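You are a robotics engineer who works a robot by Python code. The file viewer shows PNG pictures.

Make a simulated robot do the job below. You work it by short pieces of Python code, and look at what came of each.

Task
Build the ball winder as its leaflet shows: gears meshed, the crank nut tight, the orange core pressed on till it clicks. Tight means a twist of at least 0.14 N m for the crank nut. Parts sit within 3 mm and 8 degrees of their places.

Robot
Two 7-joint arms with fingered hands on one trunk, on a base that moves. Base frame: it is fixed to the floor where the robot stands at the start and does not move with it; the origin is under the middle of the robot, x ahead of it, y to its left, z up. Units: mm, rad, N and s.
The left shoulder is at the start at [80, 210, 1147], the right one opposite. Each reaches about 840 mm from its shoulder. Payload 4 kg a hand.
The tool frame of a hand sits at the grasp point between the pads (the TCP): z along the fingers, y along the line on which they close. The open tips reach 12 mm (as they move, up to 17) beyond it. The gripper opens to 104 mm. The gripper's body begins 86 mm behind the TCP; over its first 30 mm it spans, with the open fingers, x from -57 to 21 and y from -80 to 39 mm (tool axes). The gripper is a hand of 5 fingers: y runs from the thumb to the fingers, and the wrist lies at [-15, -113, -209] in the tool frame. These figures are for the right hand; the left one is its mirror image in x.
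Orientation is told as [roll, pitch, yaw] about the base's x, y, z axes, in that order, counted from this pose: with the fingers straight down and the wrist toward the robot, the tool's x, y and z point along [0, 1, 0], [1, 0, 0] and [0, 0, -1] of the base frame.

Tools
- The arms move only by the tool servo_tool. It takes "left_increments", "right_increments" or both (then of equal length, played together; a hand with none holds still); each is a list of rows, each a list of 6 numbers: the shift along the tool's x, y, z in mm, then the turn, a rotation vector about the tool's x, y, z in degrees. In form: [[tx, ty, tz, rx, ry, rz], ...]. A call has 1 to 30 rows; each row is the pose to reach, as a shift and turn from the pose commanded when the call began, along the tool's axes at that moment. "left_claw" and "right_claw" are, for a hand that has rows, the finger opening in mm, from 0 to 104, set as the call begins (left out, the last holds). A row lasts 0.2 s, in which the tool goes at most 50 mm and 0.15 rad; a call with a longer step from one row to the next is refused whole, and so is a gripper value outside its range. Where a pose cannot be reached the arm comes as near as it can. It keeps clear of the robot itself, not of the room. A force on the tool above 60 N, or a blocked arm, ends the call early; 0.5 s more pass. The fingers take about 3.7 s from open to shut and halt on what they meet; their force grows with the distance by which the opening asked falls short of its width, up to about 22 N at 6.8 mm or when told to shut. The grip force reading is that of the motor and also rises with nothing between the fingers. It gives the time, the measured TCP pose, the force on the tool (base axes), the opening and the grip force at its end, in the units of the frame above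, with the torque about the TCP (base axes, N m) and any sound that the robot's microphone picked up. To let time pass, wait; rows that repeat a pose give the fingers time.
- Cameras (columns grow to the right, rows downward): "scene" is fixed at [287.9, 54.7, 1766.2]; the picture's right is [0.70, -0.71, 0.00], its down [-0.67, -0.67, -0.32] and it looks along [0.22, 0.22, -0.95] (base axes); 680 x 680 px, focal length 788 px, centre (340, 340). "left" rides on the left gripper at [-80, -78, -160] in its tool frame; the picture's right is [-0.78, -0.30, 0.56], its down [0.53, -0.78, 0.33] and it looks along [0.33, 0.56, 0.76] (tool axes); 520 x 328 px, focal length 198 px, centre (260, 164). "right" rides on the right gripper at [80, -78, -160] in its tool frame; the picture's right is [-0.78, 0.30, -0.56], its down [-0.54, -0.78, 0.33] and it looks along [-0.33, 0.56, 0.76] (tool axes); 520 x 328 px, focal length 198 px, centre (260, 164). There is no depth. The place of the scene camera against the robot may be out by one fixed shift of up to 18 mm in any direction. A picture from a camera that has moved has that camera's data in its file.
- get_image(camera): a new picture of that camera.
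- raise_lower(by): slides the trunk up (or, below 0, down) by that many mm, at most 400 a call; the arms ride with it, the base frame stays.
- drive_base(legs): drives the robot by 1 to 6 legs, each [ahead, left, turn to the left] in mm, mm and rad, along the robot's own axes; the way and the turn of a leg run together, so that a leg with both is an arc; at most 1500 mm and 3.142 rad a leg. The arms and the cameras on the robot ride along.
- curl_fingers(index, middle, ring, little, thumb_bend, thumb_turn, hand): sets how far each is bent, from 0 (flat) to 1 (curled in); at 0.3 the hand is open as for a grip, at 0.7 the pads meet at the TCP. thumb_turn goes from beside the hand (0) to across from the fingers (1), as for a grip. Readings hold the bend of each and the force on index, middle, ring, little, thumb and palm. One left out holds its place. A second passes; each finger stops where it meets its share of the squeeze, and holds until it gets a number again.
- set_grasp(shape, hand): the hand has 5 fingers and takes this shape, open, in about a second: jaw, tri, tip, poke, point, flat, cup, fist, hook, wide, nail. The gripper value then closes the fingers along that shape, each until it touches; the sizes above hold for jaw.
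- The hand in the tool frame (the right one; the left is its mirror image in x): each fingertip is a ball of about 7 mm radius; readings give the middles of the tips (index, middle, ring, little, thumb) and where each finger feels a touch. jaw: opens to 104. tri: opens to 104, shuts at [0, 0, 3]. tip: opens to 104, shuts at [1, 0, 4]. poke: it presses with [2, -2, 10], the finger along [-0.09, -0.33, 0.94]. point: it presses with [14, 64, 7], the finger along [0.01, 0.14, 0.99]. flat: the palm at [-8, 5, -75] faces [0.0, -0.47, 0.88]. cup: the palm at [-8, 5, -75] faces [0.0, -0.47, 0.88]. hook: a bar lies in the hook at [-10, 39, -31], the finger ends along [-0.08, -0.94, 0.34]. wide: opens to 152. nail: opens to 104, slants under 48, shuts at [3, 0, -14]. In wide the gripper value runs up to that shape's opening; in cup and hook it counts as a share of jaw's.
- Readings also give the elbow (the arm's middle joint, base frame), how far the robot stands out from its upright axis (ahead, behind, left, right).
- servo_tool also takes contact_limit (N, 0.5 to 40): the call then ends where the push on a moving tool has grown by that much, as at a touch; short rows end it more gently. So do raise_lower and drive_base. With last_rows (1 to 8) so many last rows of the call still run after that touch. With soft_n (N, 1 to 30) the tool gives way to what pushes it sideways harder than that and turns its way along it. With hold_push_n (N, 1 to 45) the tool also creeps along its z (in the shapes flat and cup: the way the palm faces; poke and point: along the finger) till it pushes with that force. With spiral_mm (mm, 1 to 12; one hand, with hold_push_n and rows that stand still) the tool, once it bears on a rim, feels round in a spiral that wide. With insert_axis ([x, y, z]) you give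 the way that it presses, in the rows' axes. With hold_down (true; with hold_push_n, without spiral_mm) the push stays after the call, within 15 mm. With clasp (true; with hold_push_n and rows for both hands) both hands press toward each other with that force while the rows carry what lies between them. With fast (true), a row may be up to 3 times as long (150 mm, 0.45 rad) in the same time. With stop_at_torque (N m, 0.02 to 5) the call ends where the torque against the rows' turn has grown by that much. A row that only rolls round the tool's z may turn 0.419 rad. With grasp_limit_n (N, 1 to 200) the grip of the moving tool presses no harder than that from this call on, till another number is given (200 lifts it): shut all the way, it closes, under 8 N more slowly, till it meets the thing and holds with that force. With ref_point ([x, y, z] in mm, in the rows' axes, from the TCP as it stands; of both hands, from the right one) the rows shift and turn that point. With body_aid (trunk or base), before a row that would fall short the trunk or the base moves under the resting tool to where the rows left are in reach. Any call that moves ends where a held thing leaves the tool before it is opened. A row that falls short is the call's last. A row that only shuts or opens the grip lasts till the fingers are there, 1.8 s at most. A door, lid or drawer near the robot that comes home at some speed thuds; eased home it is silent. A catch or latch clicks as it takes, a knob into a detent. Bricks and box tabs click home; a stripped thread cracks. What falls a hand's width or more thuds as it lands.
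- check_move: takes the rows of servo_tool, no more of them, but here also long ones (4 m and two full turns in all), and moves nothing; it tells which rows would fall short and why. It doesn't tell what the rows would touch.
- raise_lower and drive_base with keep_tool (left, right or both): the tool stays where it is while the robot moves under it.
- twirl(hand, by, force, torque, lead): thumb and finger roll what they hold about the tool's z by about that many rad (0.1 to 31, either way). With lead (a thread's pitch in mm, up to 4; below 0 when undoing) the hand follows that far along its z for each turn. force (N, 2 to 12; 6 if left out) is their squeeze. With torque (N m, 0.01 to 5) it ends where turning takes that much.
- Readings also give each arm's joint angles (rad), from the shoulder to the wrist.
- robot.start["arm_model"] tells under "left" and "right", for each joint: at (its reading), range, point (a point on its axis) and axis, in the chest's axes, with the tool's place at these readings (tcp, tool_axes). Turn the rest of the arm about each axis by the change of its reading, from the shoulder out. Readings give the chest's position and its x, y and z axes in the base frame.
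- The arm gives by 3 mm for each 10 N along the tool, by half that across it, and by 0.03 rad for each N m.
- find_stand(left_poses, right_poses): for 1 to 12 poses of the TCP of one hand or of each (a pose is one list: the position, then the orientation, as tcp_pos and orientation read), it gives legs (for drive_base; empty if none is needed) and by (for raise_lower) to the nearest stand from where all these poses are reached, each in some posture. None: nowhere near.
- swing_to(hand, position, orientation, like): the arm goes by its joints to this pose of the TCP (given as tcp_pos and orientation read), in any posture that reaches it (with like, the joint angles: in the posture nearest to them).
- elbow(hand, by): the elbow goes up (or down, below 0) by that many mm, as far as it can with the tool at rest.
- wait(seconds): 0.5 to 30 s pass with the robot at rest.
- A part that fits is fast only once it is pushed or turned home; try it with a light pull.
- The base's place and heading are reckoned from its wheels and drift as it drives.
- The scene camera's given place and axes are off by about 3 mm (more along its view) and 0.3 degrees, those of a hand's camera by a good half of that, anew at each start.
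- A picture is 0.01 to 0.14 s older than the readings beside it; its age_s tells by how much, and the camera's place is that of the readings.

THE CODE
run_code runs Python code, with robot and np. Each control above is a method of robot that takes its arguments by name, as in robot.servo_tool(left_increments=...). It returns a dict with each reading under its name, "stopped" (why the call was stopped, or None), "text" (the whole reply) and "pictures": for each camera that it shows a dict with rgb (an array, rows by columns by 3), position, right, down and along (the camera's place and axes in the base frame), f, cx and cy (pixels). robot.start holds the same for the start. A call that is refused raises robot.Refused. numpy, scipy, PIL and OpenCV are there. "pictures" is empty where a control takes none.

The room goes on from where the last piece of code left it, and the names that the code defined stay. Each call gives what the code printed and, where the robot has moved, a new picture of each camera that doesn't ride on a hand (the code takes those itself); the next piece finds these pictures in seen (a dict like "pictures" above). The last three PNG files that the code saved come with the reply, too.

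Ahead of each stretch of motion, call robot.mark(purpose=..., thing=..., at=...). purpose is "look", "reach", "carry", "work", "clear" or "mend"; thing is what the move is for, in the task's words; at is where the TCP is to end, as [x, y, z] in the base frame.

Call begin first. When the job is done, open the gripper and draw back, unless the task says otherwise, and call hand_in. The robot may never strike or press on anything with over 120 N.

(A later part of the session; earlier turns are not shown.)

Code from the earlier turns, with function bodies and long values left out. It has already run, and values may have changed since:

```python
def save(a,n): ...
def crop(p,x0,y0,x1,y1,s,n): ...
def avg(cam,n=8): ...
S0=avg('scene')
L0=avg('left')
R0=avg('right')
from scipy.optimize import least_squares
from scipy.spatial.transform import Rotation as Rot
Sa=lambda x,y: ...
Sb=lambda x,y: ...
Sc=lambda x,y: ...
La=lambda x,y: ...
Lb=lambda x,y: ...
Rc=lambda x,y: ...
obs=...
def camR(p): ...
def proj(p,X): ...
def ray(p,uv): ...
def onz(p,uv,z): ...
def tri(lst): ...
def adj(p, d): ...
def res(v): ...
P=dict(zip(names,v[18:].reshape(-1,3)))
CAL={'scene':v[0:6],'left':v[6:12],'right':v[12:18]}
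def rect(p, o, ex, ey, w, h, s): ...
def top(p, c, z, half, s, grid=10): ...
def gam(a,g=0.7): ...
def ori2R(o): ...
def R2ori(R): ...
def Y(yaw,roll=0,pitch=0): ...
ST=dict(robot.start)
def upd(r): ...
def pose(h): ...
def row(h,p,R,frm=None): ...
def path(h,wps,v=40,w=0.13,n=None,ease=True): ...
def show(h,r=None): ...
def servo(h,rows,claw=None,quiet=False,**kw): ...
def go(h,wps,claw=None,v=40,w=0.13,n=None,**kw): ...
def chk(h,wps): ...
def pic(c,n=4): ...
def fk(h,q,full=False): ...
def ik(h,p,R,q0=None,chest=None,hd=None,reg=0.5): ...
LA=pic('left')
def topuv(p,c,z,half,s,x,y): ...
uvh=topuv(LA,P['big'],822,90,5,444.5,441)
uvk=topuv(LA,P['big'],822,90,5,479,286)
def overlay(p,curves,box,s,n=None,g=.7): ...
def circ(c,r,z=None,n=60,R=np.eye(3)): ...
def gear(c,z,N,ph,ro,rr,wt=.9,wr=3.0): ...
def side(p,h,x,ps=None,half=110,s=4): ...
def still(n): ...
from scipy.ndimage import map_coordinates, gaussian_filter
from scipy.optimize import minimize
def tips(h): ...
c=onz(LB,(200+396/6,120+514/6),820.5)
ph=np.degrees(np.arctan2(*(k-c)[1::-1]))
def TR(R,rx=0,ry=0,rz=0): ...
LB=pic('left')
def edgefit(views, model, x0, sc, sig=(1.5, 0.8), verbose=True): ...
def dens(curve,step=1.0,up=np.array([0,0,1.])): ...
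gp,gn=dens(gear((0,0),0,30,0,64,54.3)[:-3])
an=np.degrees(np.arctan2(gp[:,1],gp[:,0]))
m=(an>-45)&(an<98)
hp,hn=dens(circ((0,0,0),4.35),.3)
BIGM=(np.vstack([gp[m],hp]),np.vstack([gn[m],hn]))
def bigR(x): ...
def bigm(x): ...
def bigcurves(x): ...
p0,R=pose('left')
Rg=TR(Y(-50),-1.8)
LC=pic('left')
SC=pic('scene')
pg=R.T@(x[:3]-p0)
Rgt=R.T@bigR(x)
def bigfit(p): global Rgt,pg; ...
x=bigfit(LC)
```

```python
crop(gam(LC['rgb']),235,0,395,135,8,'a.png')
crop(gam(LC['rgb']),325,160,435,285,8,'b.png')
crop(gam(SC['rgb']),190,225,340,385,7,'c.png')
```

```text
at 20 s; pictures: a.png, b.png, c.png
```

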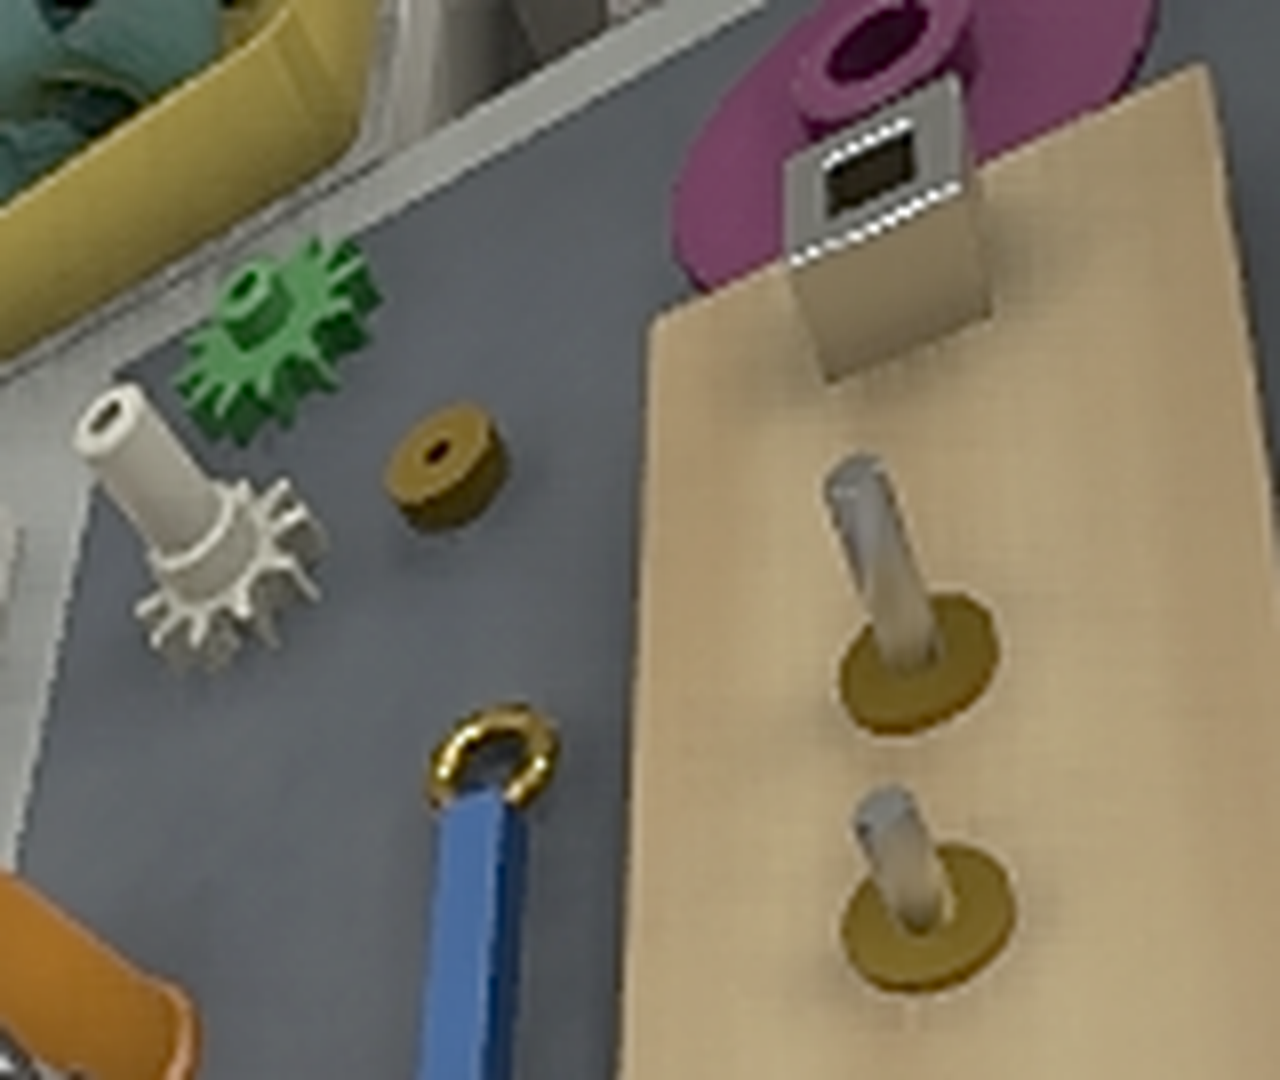

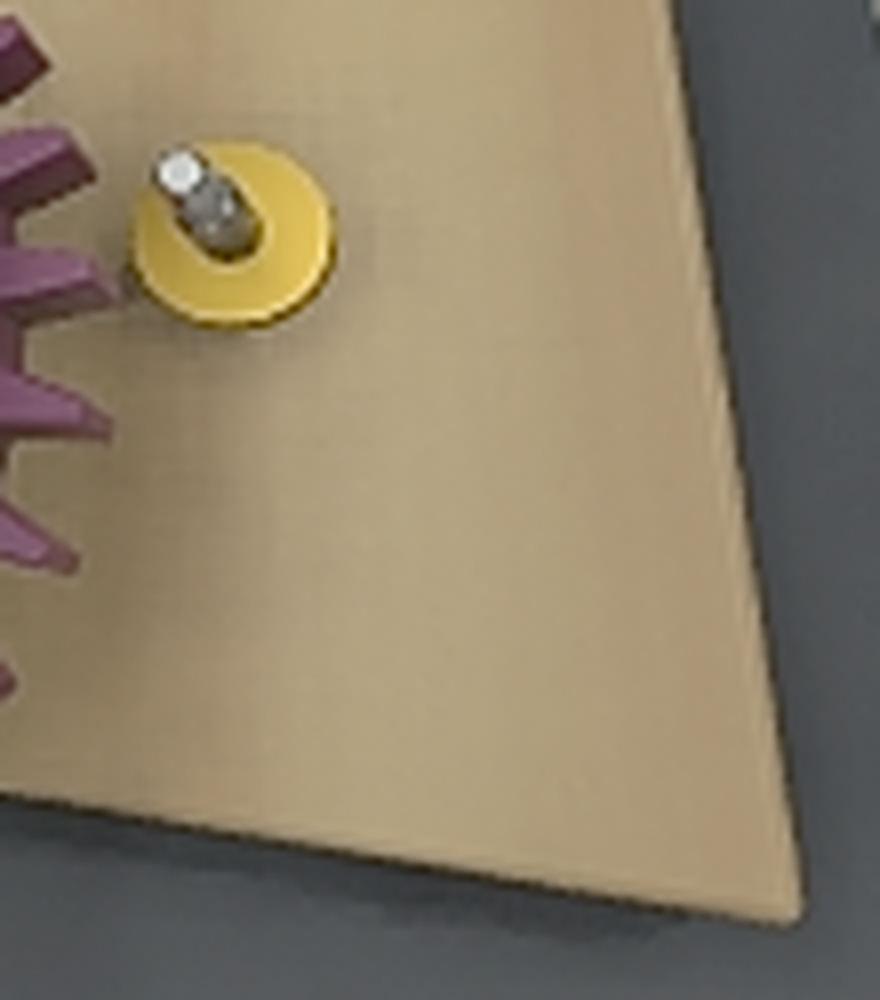

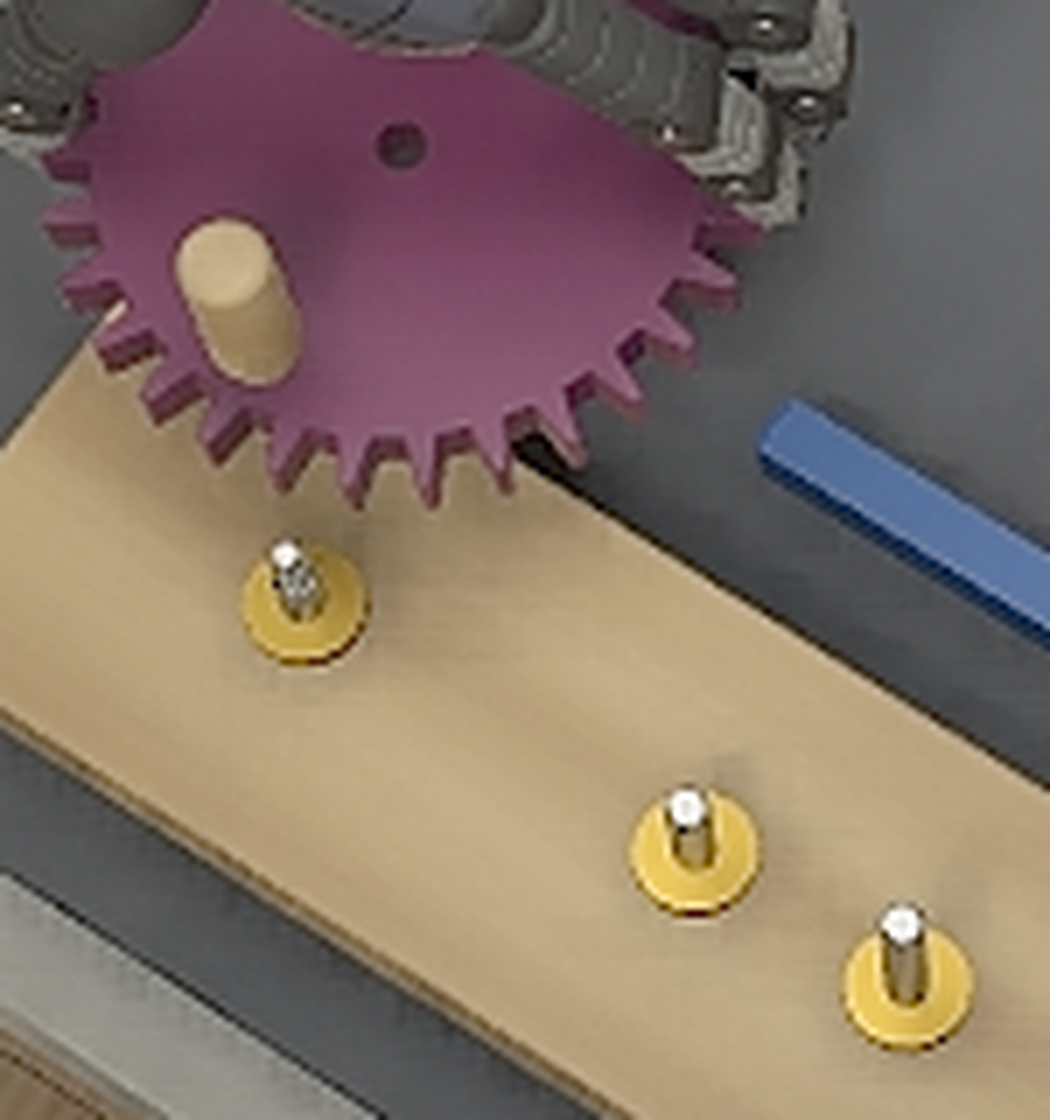

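```python
def unadj(q,d):
    p=dict(q);M=Rot.from_rotvec(d[3:6]).as_matrix()@camR(q);p['right'],p['down'],p['along']=M;p['position']=q['position']-d[:3]@M;return p
V={'S':('scene',S0),'L':('left',L0),'R':('right',R0),'LA':('left',unadj(LA,CAL['left'])),'LC':('left',unadj(LC,CAL['left']))}
def pic(c,n=4):
    raw=avg(c,n);q=adj(raw,CAL[c]);q['raw']=raw;q['cam']=c;return q
def cal(k): return adj(V[k][1],CAL[V[k][0]])
Ca=lambda x,y:(235+x/8,y/8);Cb=lambda x,y:(325+x/8,160+y/8);Sd=lambda x,y:(190+x/7,225+y/7)
for n,uv in dict(p1=Cb(179,172),w1=Cb(233,230),bNL=Cb(803,920),p2=Ca(884,809),w2=Ca(927,914),p3=Ca(853,476),w3=Ca(917,658),bFR=Ca(650,320),bNR=Ca(1207,60),
   sFL=Ca(788,266),sFR=Ca(783,160),sNR=Ca(956,76),sNL=Ca(966,185),nut=Ca(438,452),white=Ca(104,419),green=Ca(243,288),disc=Ca(878,37),ring=Ca(494,760)).items(): obs[n]['LC']=uv
obs['big']['LA']=uvh;obs['handle']['LA']=uvk
obs['big2']=dict(S=Sd(402,145),LC=(200+324.5/5,120+388.5/5))
obs['handle2']=dict(S=Sd(225,263),LC=(200+460/5,120+308/5))
obs['p1']['S']=Sd(286,552);obs['w1']['S']=Sd(305,603);obs['p2']['S']=Sd(687,805);obs['w2']['S']=Sd(695,849);obs['p3']['S']=Sd(902,923);obs['w3']['S']=Sd(908,985)
def cons(X):
    r=[(X['big'][2]-820.5)/.7]
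    z=[X[k][2] for k in('bFL','bNL','bFR','bNR')];r+=list((z-np.mean(z))/.5)
    z=[X[k][2] for k in('w1','w2','w3')];r+=list((z-np.mean(z))/.1)
    z=[X[k][2] for k in('sFL','sNL','sFR','sNR')];r+=list((z-np.mean(z))/.3)
    for i in '123': r+=list((X['p'+i]-X['w'+i])[:2]/.15)
    return r
def BA():
    global P,VD
    names=list(obs);vs=[k for k in V if V[k][0]!='scene'];cn=['scene','left','right']
    X0=np.array([tri([(cal(c),uv) for c,uv in obs[n].items()]) for n in names]);o=18+6*len(vs)
    def res(v):
        cs={}
        for k,(c,p) in V.items():
            i=cn.index(c);d=v[6*i:6*i+6].copy()
            if k in vs: j=18+6*vs.index(k);d=d+v[j:j+6]
            q=adj(p,d);cs[k]=(q['position'],camR(q),q['f'],np.array([q['cx'],q['cy']]))
        X=dict(zip(names,v[o:].reshape(-1,3)));r=[]
        for n in names:
            sg=.5 if n[0] in 'bs' and n[1].isupper() else .25
            for c,uv in obs[n].items():
                a,M,f,cc=cs[c];e=M@(X[n]-a);r+=list((cc+f*e[:2]/e[2]-uv)/sg)
        r+=list(v[0:3]/10)+list(v[3:6]/0.004)
        for i in (6,12): r+=list(v[i:i+3]/[1.5,1.5,2.5])+list(v[i+3:i+6]/0.003)
        for j in range(len(vs)): r+=list(v[18+6*j:21+6*j]/.25)+list(v[21+6*j:24+6*j]/.0012)
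        return np.array(r+cons(X))
    s=least_squares(res,np.r_[CAL['scene'],CAL['left'],CAL['right'],np.zeros(6*len(vs)),X0.ravel()],x_scale='jac',loss='soft_l1',f_scale=2)
    v=s.x;print('cost',s.cost,len(s.fun)-len(v))
    for i,c in enumerate(cn): CAL[c]=v[6*i:6*i+6];print(c,v[6*i:6*i+3],np.degrees(v[6*i+3:6*i+6]))
    for j,k in enumerate(vs): print(k,v[18+6*j:21+6*j],np.degrees(v[21+6*j:24+6*j]))
    P=dict(zip(names,v[o:].reshape(-1,3)))
    for n in names: print(n,P[n])
BA()
LC=cal('LC');x=bigfit(LC)
print(onz(LC,obs['p1']['LC'],P['p1'][2]),onz(LC,obs['w1']['LC'],P['w1'][2]))
```

```text
cost 31.93839436181513 104
scene [ 5.27 -3.39  8.37] [ 0.02 -0.04 -0.09]
left [-1.88 -0.15  4.09] [-0.09  0.07  0.19]
right [-1.89  0.18 -1.41] [-0.04 -0.13 -0.08]
L [ 0.04  0.05 -0.14] [-0.03  0.07 -0.01]
R [-0.04  0.01 -0.01] [-0.01 -0.02 -0.01]
LA [-0.03 -0.04  0.01] [ 0.01 -0.01  0.  ]
LC [-0.06 -0.01  0.16] [ 0.   -0.04  0.04]
big [570.63 474.33 820.61]
handle [609.86 452.69 858.97]
bFL [477.48 466.74 829.69]
bNL [390.22 448.84 829.77]
p1 [446.97 394.33 859.36]
w1 [446.91 394.25 834.77]
p2 [464.01 311.28 859.35]
w2 [464.   311.27 834.78]
p3 [473.01 267.13 870.89]
w3 [472.97 267.08 834.77]
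bFR [537.8  173.18 829.82]
bNR [450.24 155.08 829.5 ]
sFL [499.01 203.31 854.67]
sFR [503.82 178.81 854.71]
sNR [479.06 173.82 854.68]
sNL [474.17 198.58 854.75]
nut [588.32 178.12 819.58]
white [644.91 190.88 862.06]
green [658.31 113.79 828.3 ]
disc [509.97 108.6  823.72]
ring [556.45 256.96 814.4 ]
core [631.72 318.92 896.03]
big2 [508.69 426.92 884.1 ]
handle2 [464.18 416.06 921.32]
fit [ 508.06  427.06  884.85 -165.65   -0.23   -1.2 ] -0.743
in tool [-3.42  1.56 -5.8 ] [ -0.76   1.11 -57.28]
[446.99 394.43 859.36] [446.45 394.08 834.77]
at 20 s; pictures: none, as the robot has not moved
```

```python
p0,R=pose('left');pg=R.T@(np.array([508.4,427.0,884.5])-p0)
def level(R,ax):
    n=R@ax;rv=np.cross(n,[0,0,1]);return Rot.from_rotvec(rv).as_matrix()@R
Rg=Rot.from_euler('z',-2,degrees=True).as_matrix()@level(R,Rgt[:,2]);print(np.degrees(R2ori(Rg)))
PIN1=np.array([446.8,394.3])
tg=lambda z:np.r_[PIN1,z]-Rg@pg
print(tg(875))
go('left',[(tg(880)+[8,4,0],Rg),(tg(875),Rg)],v=22)
LD=pic('left');SD=pic('scene');p0,R=pose('left');print(p0+R@pg)
pg0=pg.copy();x=bigfit(LD);pg=pg0
overlay(LD,bigcurves(x)+[circ(P['p1'],3),circ(P['w2'],11.5)],(200,50,420,328),4,'a.png')
overlay(SD,[circ(PIN1,4.35,x[2]),circ(P['p1'],3)],(175,245,305,370),8,'b.png')
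```

```text
[ -0.76  -1.11 -51.77]
[448.2  397.58 869.49]
t 21.7 stopped: None
left pos [448.2, 395.9, 869.5] ori [ -0.52  -0.92 -51.74] F [0.5, -0.1, -1.5] M [0.04, -0.01, 0.01] w 117.3 g 9.8
 ff [6.9, 3.4, 2.2, 0.0, 18.8, 0.0] tips [[-5.1, 64.9, -1.1], [10.4, 66.6, -1.7], [27.8, 63.6, -1.5], [42.9, 56.9, -19.2], [-1.4, -63.1, -1.4]] q [1.428, 1.075, -1.222, 1.436, 1.583, -1.466, -1.011]
 > left_touch: [[-5.8, 62.4, -2.9], [12.9, 62.5, 0.0], [26.2, 57.0, -2.1], -, [0.1, -62.2, -2.7]]
 > left joints allow a turn about the tool's z of: [2.094, -2.269]
[446.79 392.59 875.  ]
fit [ 445.7   393.78  874.03 -167.62    0.43   -0.12] -0.814
in tool [-3.31  0.19 -4.5 ] [ -0.88   1.18 -57.28]
at 22 s; pictures: scene, a.png, b.png
```

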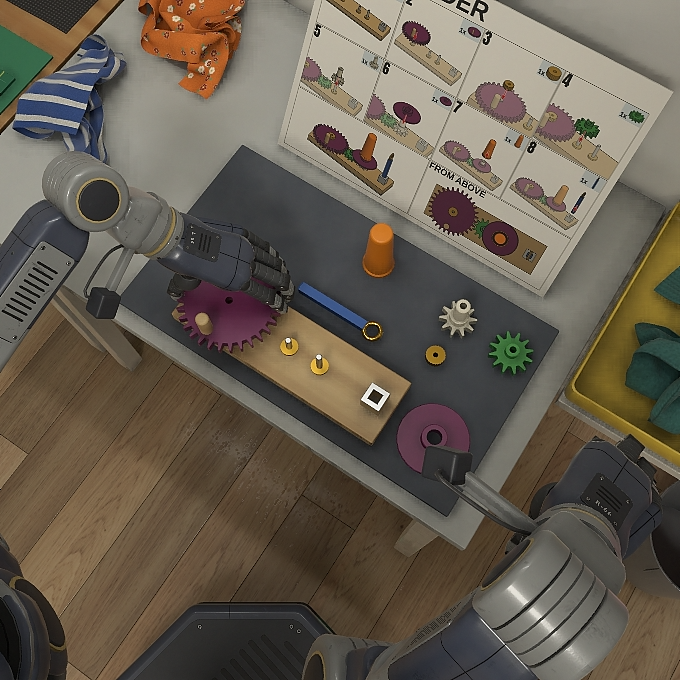

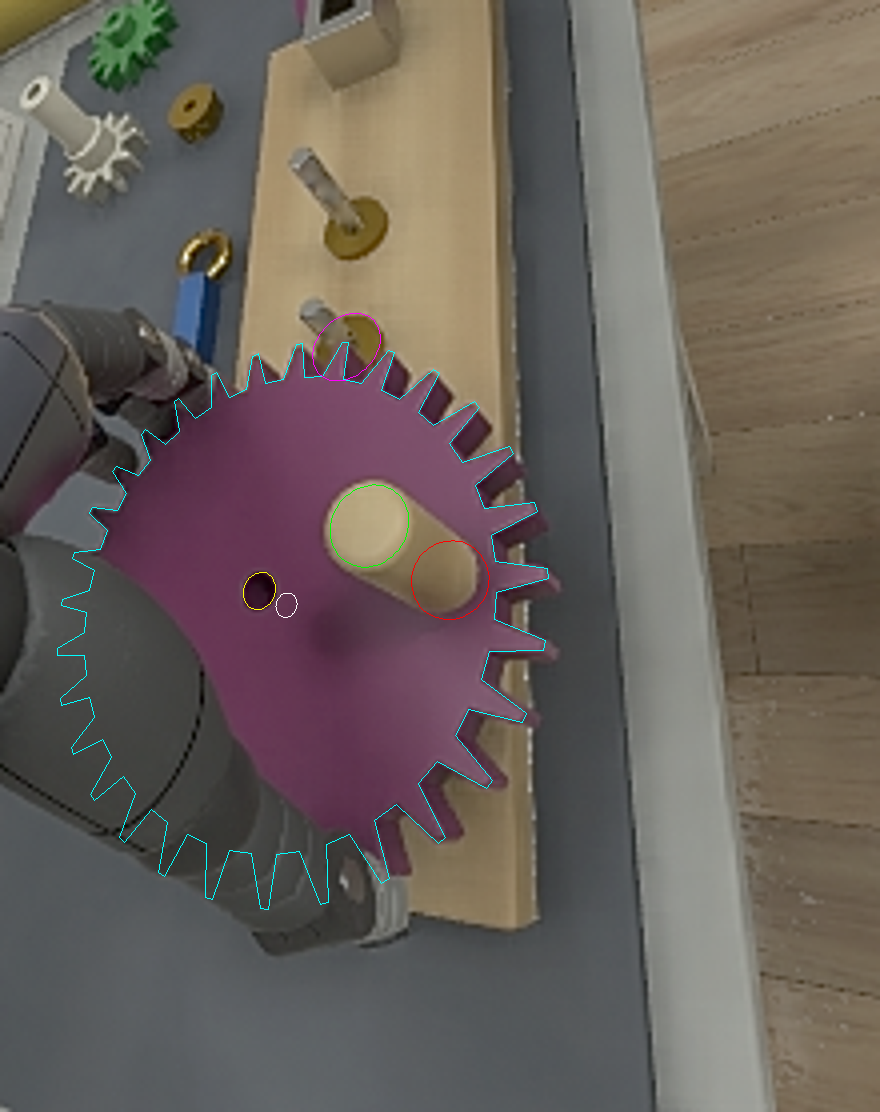

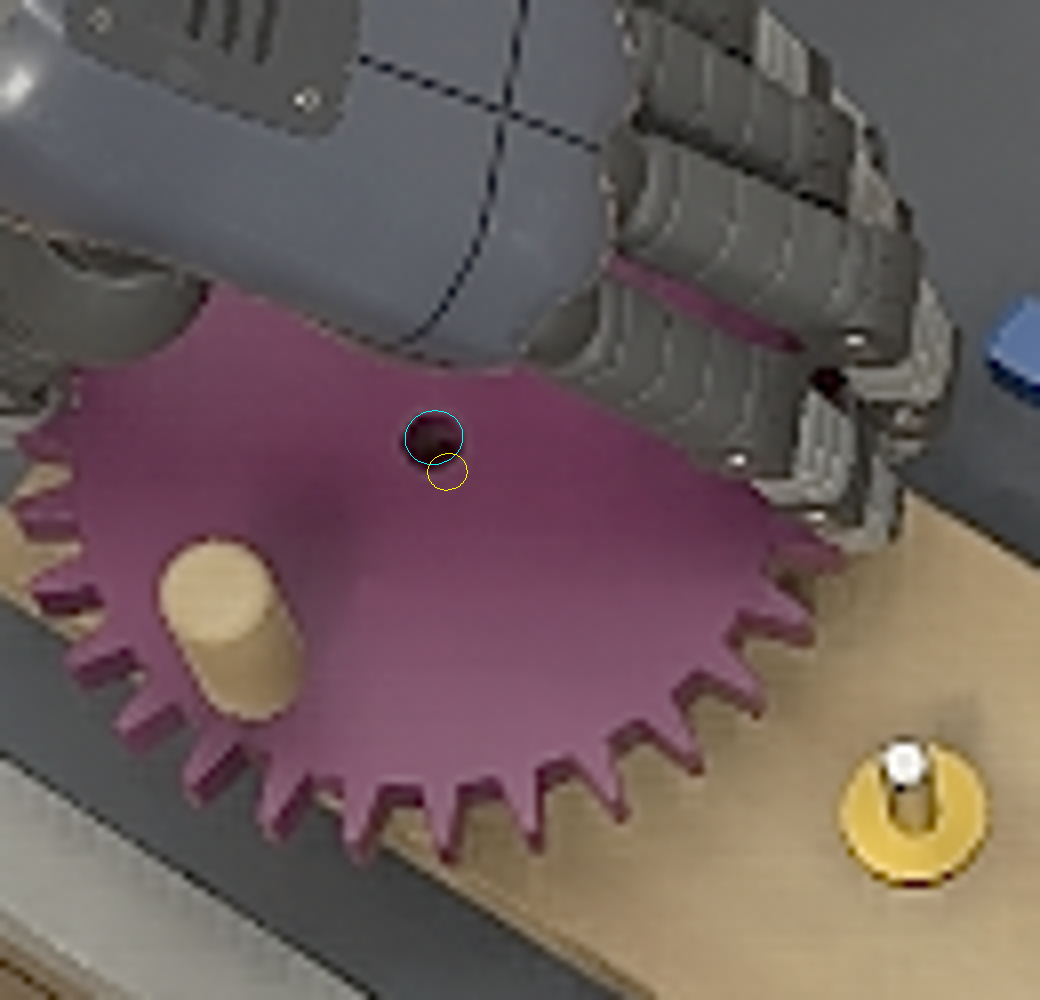

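```python
def rel(h,ds,rz=None):
    p0,R=pose(h);return [list(map(float,R.T@np.array(d,float)))+([0.,0.,0.] if rz is None else list(map(float,R.T@np.array([0,0,rz[i]])))) for i,d in enumerate(ds)]
robot.mark(purpose='carry',thing='crank gear',at=[449,396,842])
servo('left',rel('left',[(.9,.2,-z) for z in (1,3,5,8,11,13,15,17,20,23,26,28,29.5)]),contact_limit=3.5)
LD=pic('left');SD=pic('scene');x=bigfit(LD)
overlay(LD,bigcurves(x)+[circ(P['p1'],3),circ(P['w2'],11.5)],(200,50,420,328),4,'a.png')
overlay(SD,[circ(PIN1,4.35,x[2])],(175,245,305,370),8,'b.png')
```

```text
t 24.9 stopped: stopped in row 13 (left hand): the force on the tool changed by as much as was asked; the commanded pose now lies on the row's line, as far along as the tool got
left pos [448.8, 396.4, 842.3] ori [ -0.63  -0.74 -51.85] F [-1.4, -0.6, 0.2] M [0.03, 0.02, -0.03] w 117.3 g 8.7
 ff [6.9, 3.5, 1.9, 0.0, 19.0, 0.0] tips [[-5.1, 64.9, -1.1], [10.4, 66.6, -1.7], [27.8, 63.6, -1.5], [42.9, 56.9, -19.2], [-1.6, -62.6, -1.3]] q [1.426, 1.025, -1.244, 1.401, 1.546, -1.438, -1.059]
 > left_touch: [[-6.5, 62.0, -3.5], [13.3, 63.4, -0.2], [25.1, 58.1, -1.7], -, [-0.2, -61.6, -3.5]]
 > left joints allow a turn about the tool's z of: [2.094, -2.269]
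 > stopped in row 13 (left hand): the force on the tool changed by as much as was asked; the commanded pose now lies on the row's line, as far along as the tool got
fit [ 447.84  394.68  850.77 -166.94    2.3    -0.02] -0.765
in tool [-1.91  0.87 -8.44] [ -2.06   2.54 -57.21]
at 25 s; pictures: scene, a.png, b.png
```

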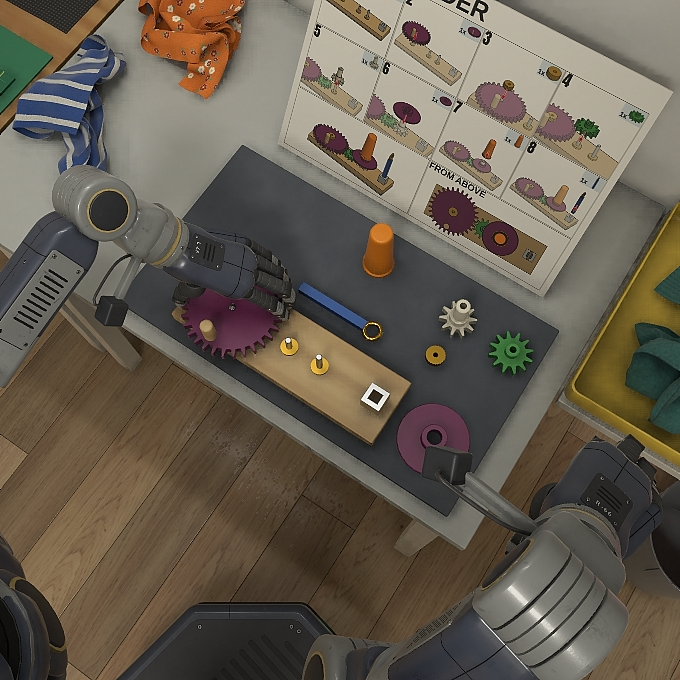

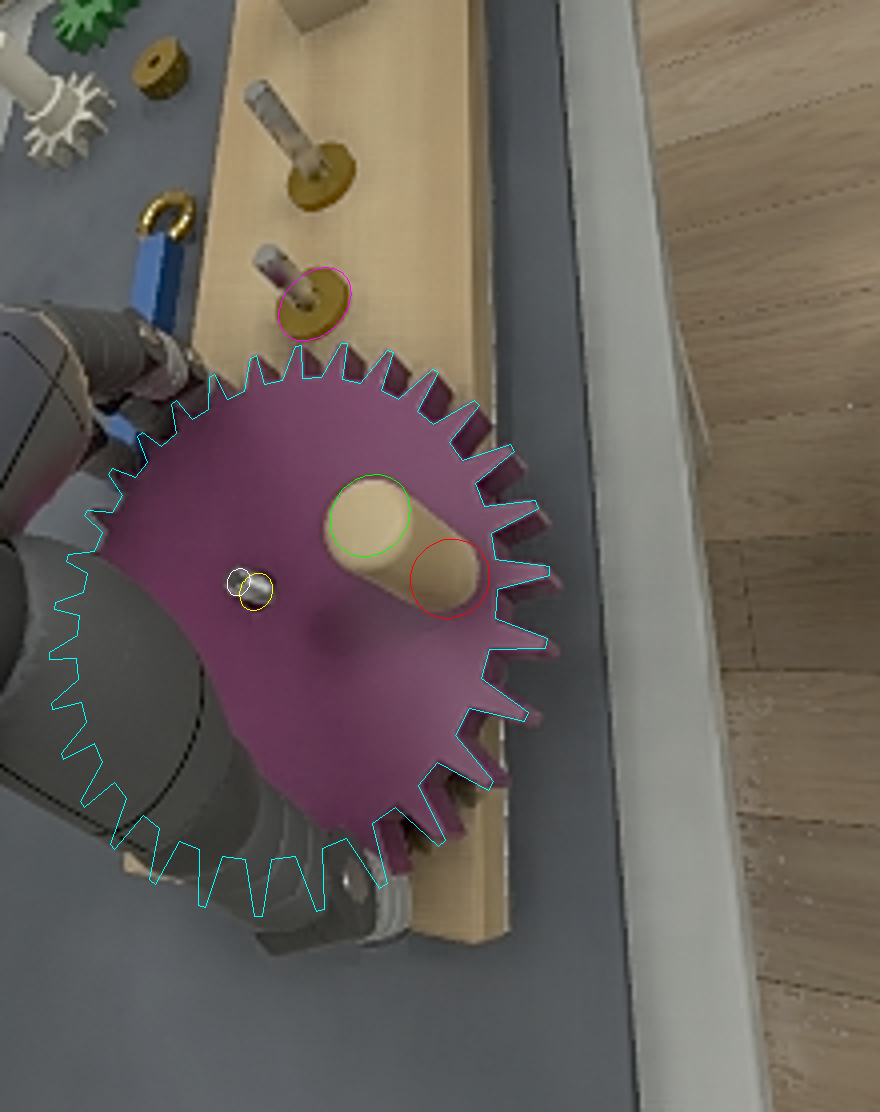

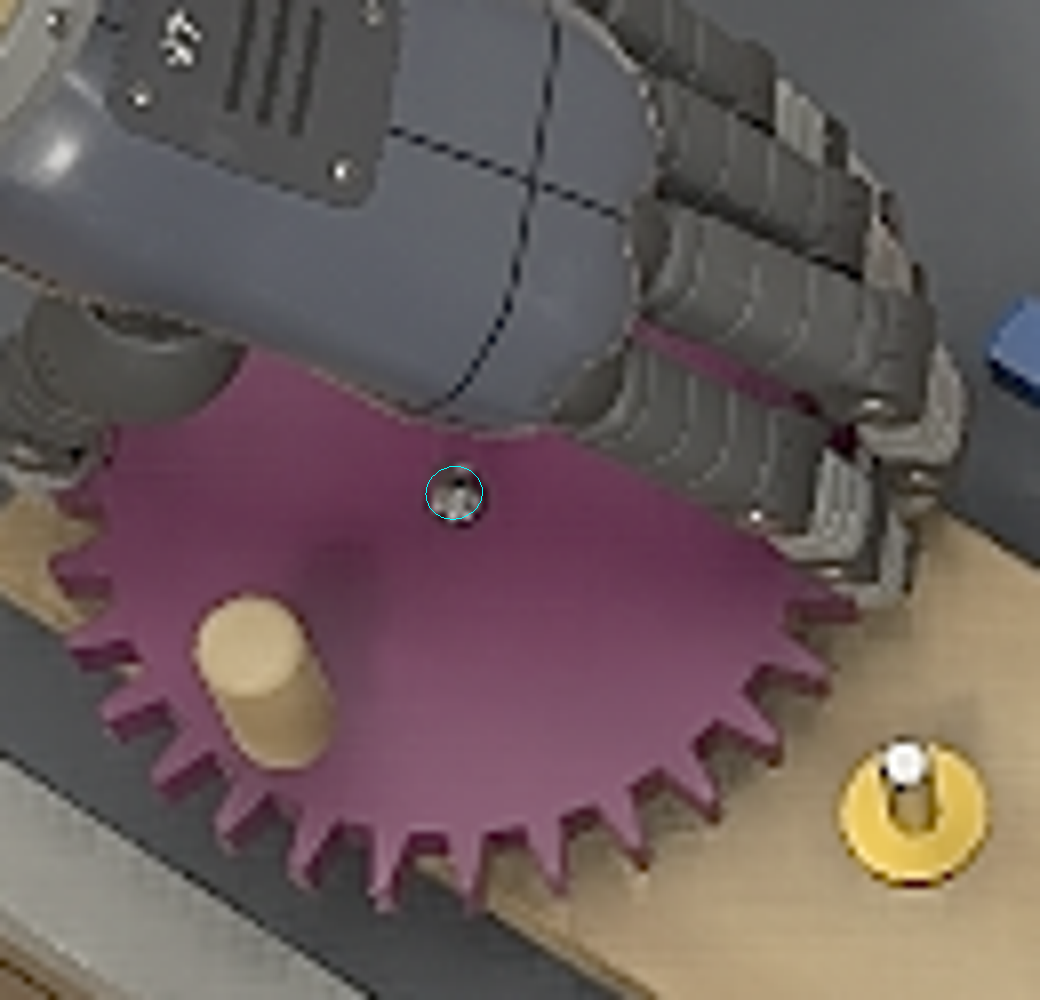

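```python
robot.mark(purpose='clear',thing='crank gear',at=[470,365,915])
servo('left',still(3),claw=142)
print(ST['left_finger forces'])
if max(ST['left_finger forces'])<.6:
    go('left',[((450,394,885),None),((475,358,915),Y(-45))])
    r=upd(robot.set_grasp(shape='tip',hand='left'));show('left',r)
LD=pic('left');SD=pic('scene')
crop(gam(LD['rgb']),0,0,520,328,2,'a.png')
```

```text
t 26.2 stopped: None
left pos [448.8, 396.1, 842.1] ori [ -0.74  -0.57 -51.85] F [0.5, -0.1, -0.1] M [-0.01, -0.03, -0.04] w 141.9 g 0.2
 ff [0.0, 0.1, 0.0, 0.1, 0.0, 0.0] tips [[-6.3, 78.0, -10.2], [11.2, 77.7, -9.4], [26.7, 78.4, -11.8], [43.5, 73.9, -33.2], [-0.4, -79.5, -10.1]] q [1.426, 1.023, -1.244, 1.403, 1.546, -1.436, -1.059]
 > left_mean force: [-0.53, 0.08, -0.28]
 > right_mean force: [-0.28, 0.26, -0.05]
 > left joints allow a turn about the tool's z of: [2.094, -2.269]
[0.0, 0.1, 0.0, 0.1, 0.0, 0.0]
t 28.2 stopped: None
left pos [475.6, 360.2, 914.3] ori [  0.17  -0.34 -45.26] F [-0.4, -0.3, -0.3] M [0.01, -0.01, 0.02] w 141.9 g 0.1
 ff [0.0, 0.1, 0.1, 0.0, 0.1, 0.0] tips [[-6.3, 78.0, -10.2], [11.2, 77.7, -9.4], [26.7, 78.4, -11.8], [43.5, 73.9, -33.2], [-0.4, -79.5, -10.1]] q [1.339, 1.141, -1.176, 1.541, 1.532, -1.421, -0.714]
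 > left joints allow a turn about the tool's z of: [2.269, -3.491]
t 29.1 stopped: None
left pos [475.6, 360.3, 914.4] ori [  0.17  -0.34 -45.26] F [-0.2, -0.6, 0.0] M [0.02, -0.01, -0.04] w 97.7 g 0.2
 ff [0.1, 0.1, 0.0, 0.0, 0.0, 0.1] tips [[0.4, 59.3, 2.4], [8.8, -2.7, -43.9], [25.5, -6.4, -50.1], [37.1, -9.3, -55.6], [-1.0, -60.0, 0.6]] q [1.339, 1.141, -1.176, 1.543, 1.532, -1.421, -0.712]
at 29 s; pictures: scene, a.png
```

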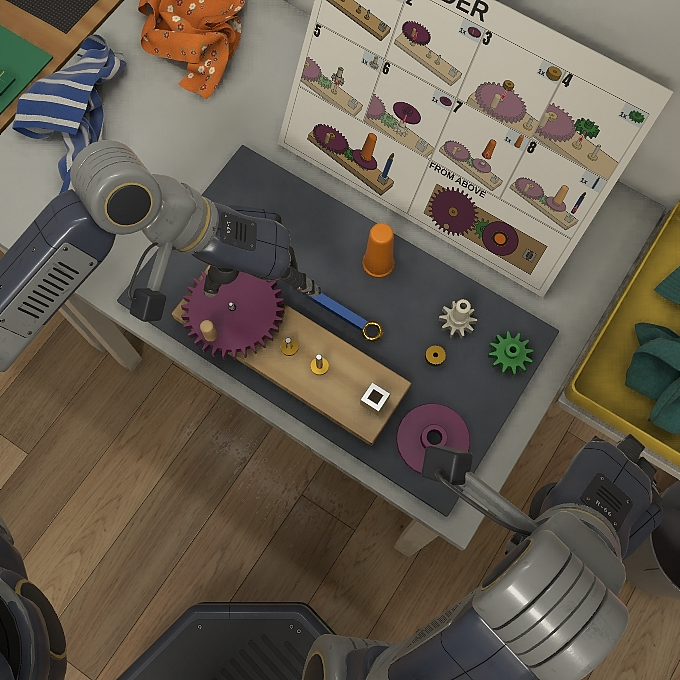

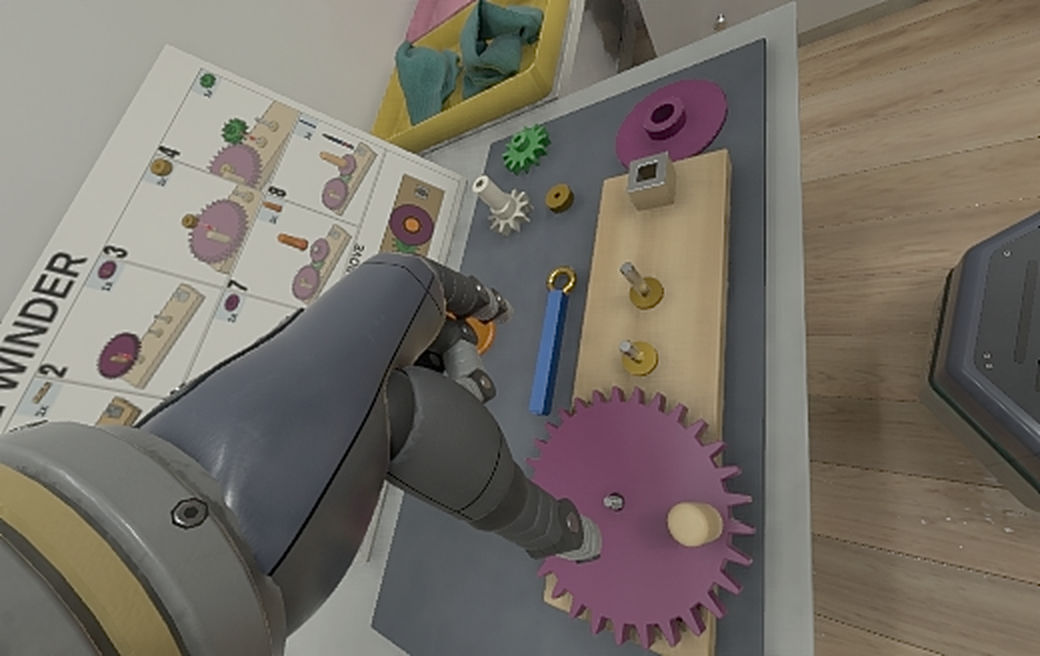

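```python
V['LD']=('left',LD['raw'])
for p in [(588,178,850),(588,178,818),(447,394,860)]: print(ik('left',p,Y(-98)))
robot.mark(purpose='reach',thing='crank nut',at=[588,178,819])
go('left',[((565,205,890),Y(-88)),((588.3,178.1,845),Y(-98))],claw=40,v=32)
LE=pic('left');SE=pic('scene');RE=pic('right');print(tips('left'))
cv=[circ(P['nut'],13),circ(P['nut'],13,808.5)]+[circ(t,7) for t in tips('left')[[0,4]]]
overlay(LE,cv,(180,120,340,260),7,'a.png')
overlay(SE,cv,(380,290,500,400),8,'b.png')
overlay(RE,cv,(30,0,200,160),6,'c.png')
```

```text
(array([ 0.46,  1.26, -1.14,  0.68,  1.69, -1.57, -1.55]), np.float64(0.005846069840152427))
(array([ 0.44,  1.21, -1.15,  0.63,  1.67, -1.53, -1.61]), np.float64(0.006477386226657603))
(array([ 1.16,  1.38, -1.54,  1.04,  2.01, -1.67, -1.82]), np.float64(0.00597827076391415))
t 31.5 stopped: None
left pos [586.6, 175.7, 845.1] ori [ -0.34   0.11 -97.86] F [0.0, 0.3, 0.1] M [0.0, -0.03, -0.02] w 39.8 g 0.0
 ff [0.1, 0.1, 0.0, 0.0, 0.0, 0.0] tips [[0.2, 27.2, 3.1], [7.7, -3.9, -46.8], [23.5, -6.0, -55.4], [35.8, -7.6, -60.9], [0.4, -27.6, 3.1]] q [0.473, 1.255, -1.176, 0.714, 1.714, -1.553, -1.536]
 > left joints allow a turn about the tool's z of: [0.524, -4.014]
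[[583.06 148.74 841.94]
 [595.03 178.38 891.86]
 [611.01 178.27 900.37]
 [623.45 178.16 905.8 ]
 [590.75 202.99 842.05]]
at 31 s; pictures: scene, a.png, b.png, c.png
```

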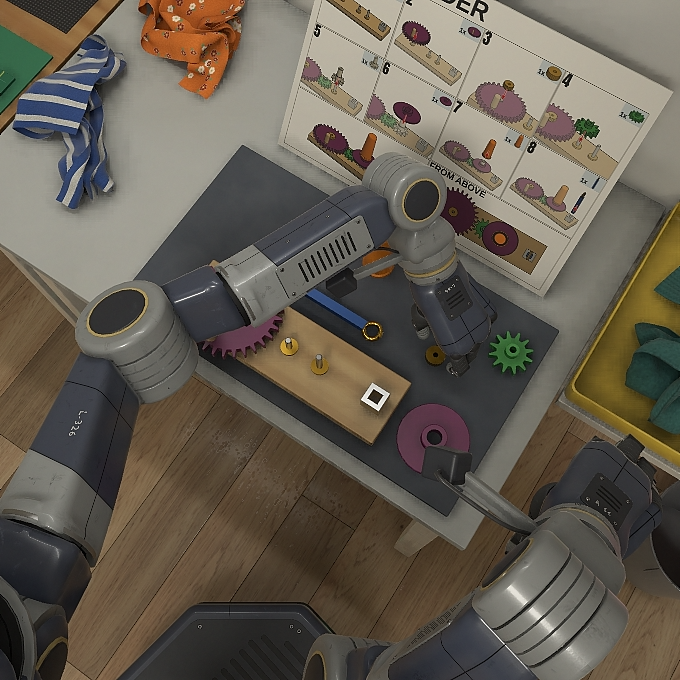

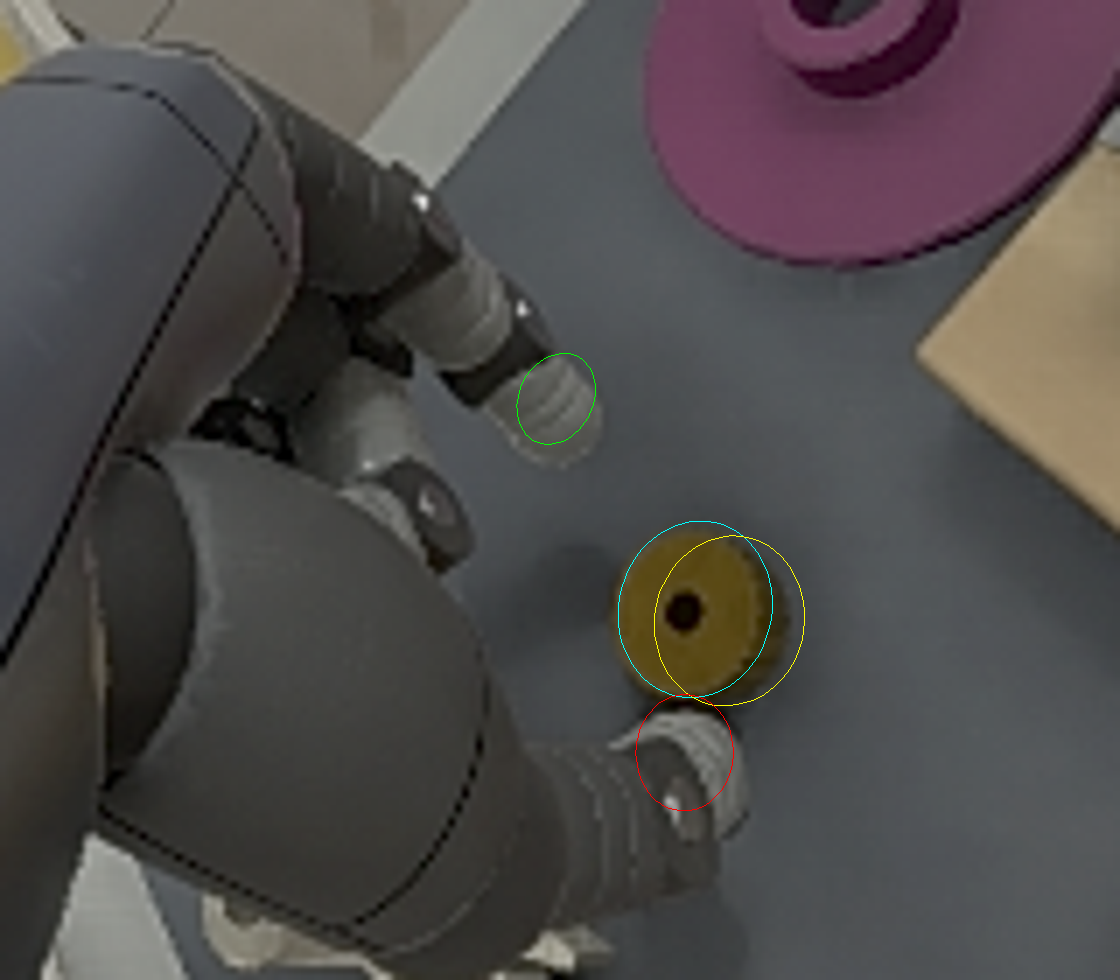

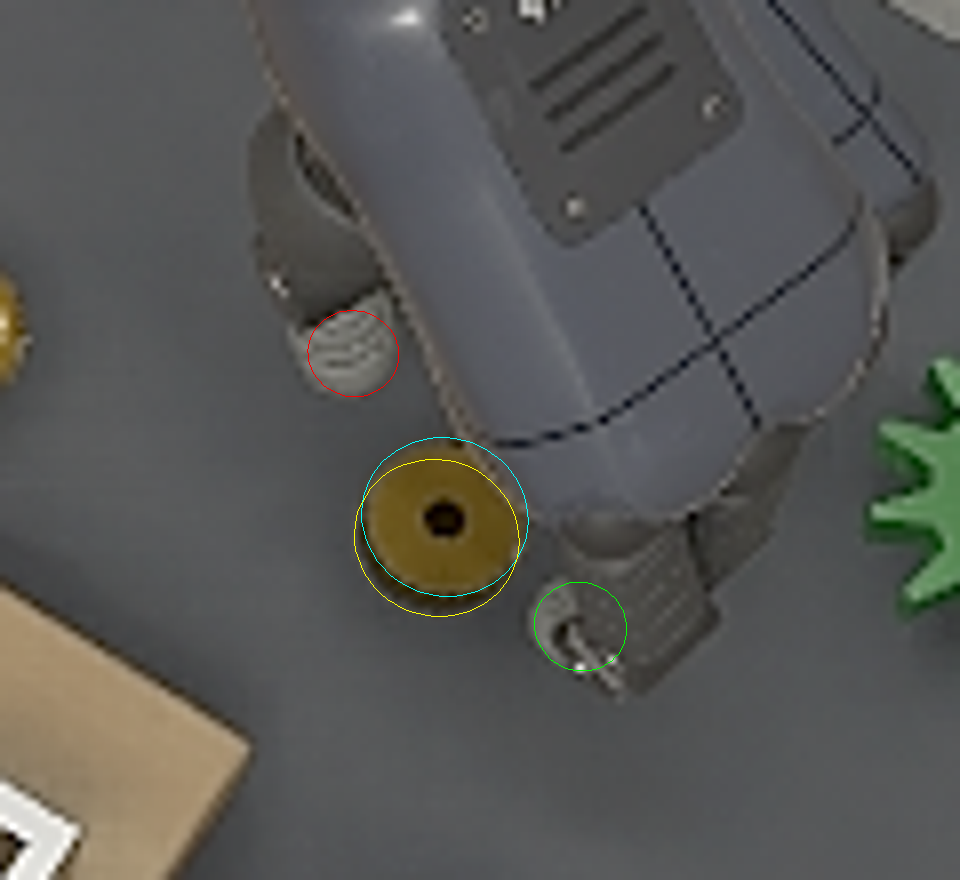

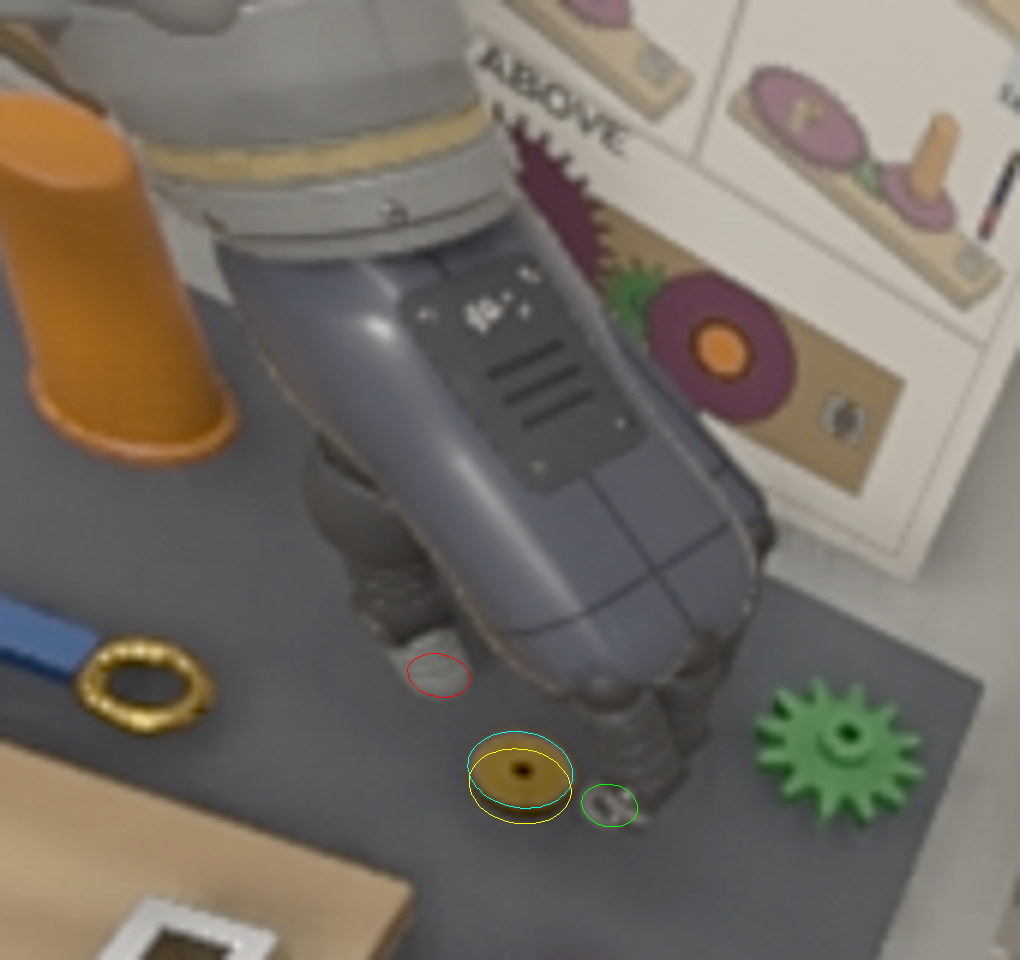

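```python
V['LE']=('left',LE['raw']);del V['LD']
obs['nut']['LE']=(180+684/7,120+611/7);obs['bFR']['LE']=(180+914/7,120+352/7)
BA();LE=cal('LE');print(onz(LE,obs['nut']['LE'],819))
```

```text
cost 33.26283697573135 108
scene [ 5.44 -3.38  7.91] [ 0.03 -0.02 -0.19]
left [-1.71 -0.23  4.26] [-0.09  0.06  0.08]
right [-1.52 -0.04 -1.22] [ 0.01 -0.11 -0.11]
L [ 0.03  0.05 -0.18] [-0.03  0.07 -0.02]
R [-0.04 -0.   -0.01] [ 0.   -0.02 -0.02]
LA [-0.01 -0.01 -0.  ] [ 0.01 -0.01  0.  ]
LC [-0.15 -0.02  0.21] [-0.   -0.08  0.04]
LE [ 0.1  -0.03  0.01] [ 0.01  0.03 -0.01]
big [570.88 474.29 820.57]
handle [610.09 452.7  859.01]
bFL [477.64 466.46 829.73]
bNL [390.39 448.44 829.81]
p1 [447.23 394.06 859.23]
w1 [447.17 393.98 834.71]
p2 [464.43 311.01 859.27]
w2 [464.42 310.99 834.73]
p3 [473.5  266.85 870.84]
w3 [473.47 266.79 834.72]
bFR [538.39 173.   829.86]
bNR [450.91 154.71 829.56]
sFL [499.62 203.05 854.71]
sFR [504.46 178.54 854.76]
sNR [479.7  173.52 854.73]
sNL [474.78 198.29 854.8 ]
nut [589.12 177.92 819.71]
white [645.64 190.82 862.13]
green [659.17 113.68 828.44]
disc [510.74 108.3  823.84]
ring [557.05 256.77 814.39]
core [632.21 318.95 896.03]
big2 [508.92 426.81 883.94]
handle2 [464.38 415.9  921.17]
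[589.76 177.44 819.  ]
at 31 s; pictures: none, as the robot has not moved
```

```python
go('left',[((589.0,177.8,828),Y(-98)),((589.0,177.8,818.2),Y(-98))],claw=34,v=9)
servo('left',still(2),claw=0,grasp_limit_n=7)
print(tips('left'))
LE=pic('left');overlay(LE,[circ((589.4,177.8,819),12.5)],(210,150,320,250),9,'a.png')
```

```text
t 32.9 stopped: None
left pos [591.5, 177.5, 820.6] ori [  0.11  -0.17 -97.86] F [-1.1, 0.8, 3.1] M [0.07, 0.02, 0.02] w 33.6 g 0.0
 ff [1.5, 0.0, 0.0, 0.1, 2.2, 0.0] tips [[-0.4, 23.0, 3.7], [9.2, -4.1, -46.8], [24.8, -6.2, -54.5], [36.4, -7.9, -61.9], [0.0, -25.0, 2.4]] q [0.45, 1.222, -1.169, 0.648, 1.696, -1.524, -1.602]
 > left_touch: [[-3.2, 24.4, 11.8], -, -, -, [-3.9, -29.0, 11.3]]
 > left joints allow a turn about the tool's z of: [0.349, -4.014]
t 34.6 stopped: None
left pos [591.4, 176.4, 819.7] ori [  0.23  -0.46 -97.8 ] F [0.0, -2.0, 3.0] M [-0.08, 0.0, -0.02] w 17.8 g 7.0
 ff [9.5, 0.0, 0.1, 0.0, 5.7, 0.0] tips [[-0.5, 17.1, 5.0], [8.4, -3.0, -52.8], [25.1, -6.7, -61.7], [36.3, -7.1, -66.9], [-0.3, -17.2, 3.5]] q [0.449, 1.222, -1.168, 0.646, 1.7, -1.524, -1.604]
 > left_mean force: [-0.45, -1.27, 3.87]
 > left_touch: [[-2.3, 15.6, 8.0], -, -, -, [-3.0, -10.8, 2.4]]
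 > right_mean force: [0.1, 0.08, 0.2]
 > left joints allow a turn about the tool's z of: [0.349, -4.014]
[[588.6  159.48 814.83]
 [599.98 178.68 872.51]
 [617.   180.15 881.44]
 [628.14 179.07 886.69]
 [593.45 193.45 816.06]]
at 35 s; pictures: scene, a.png
```

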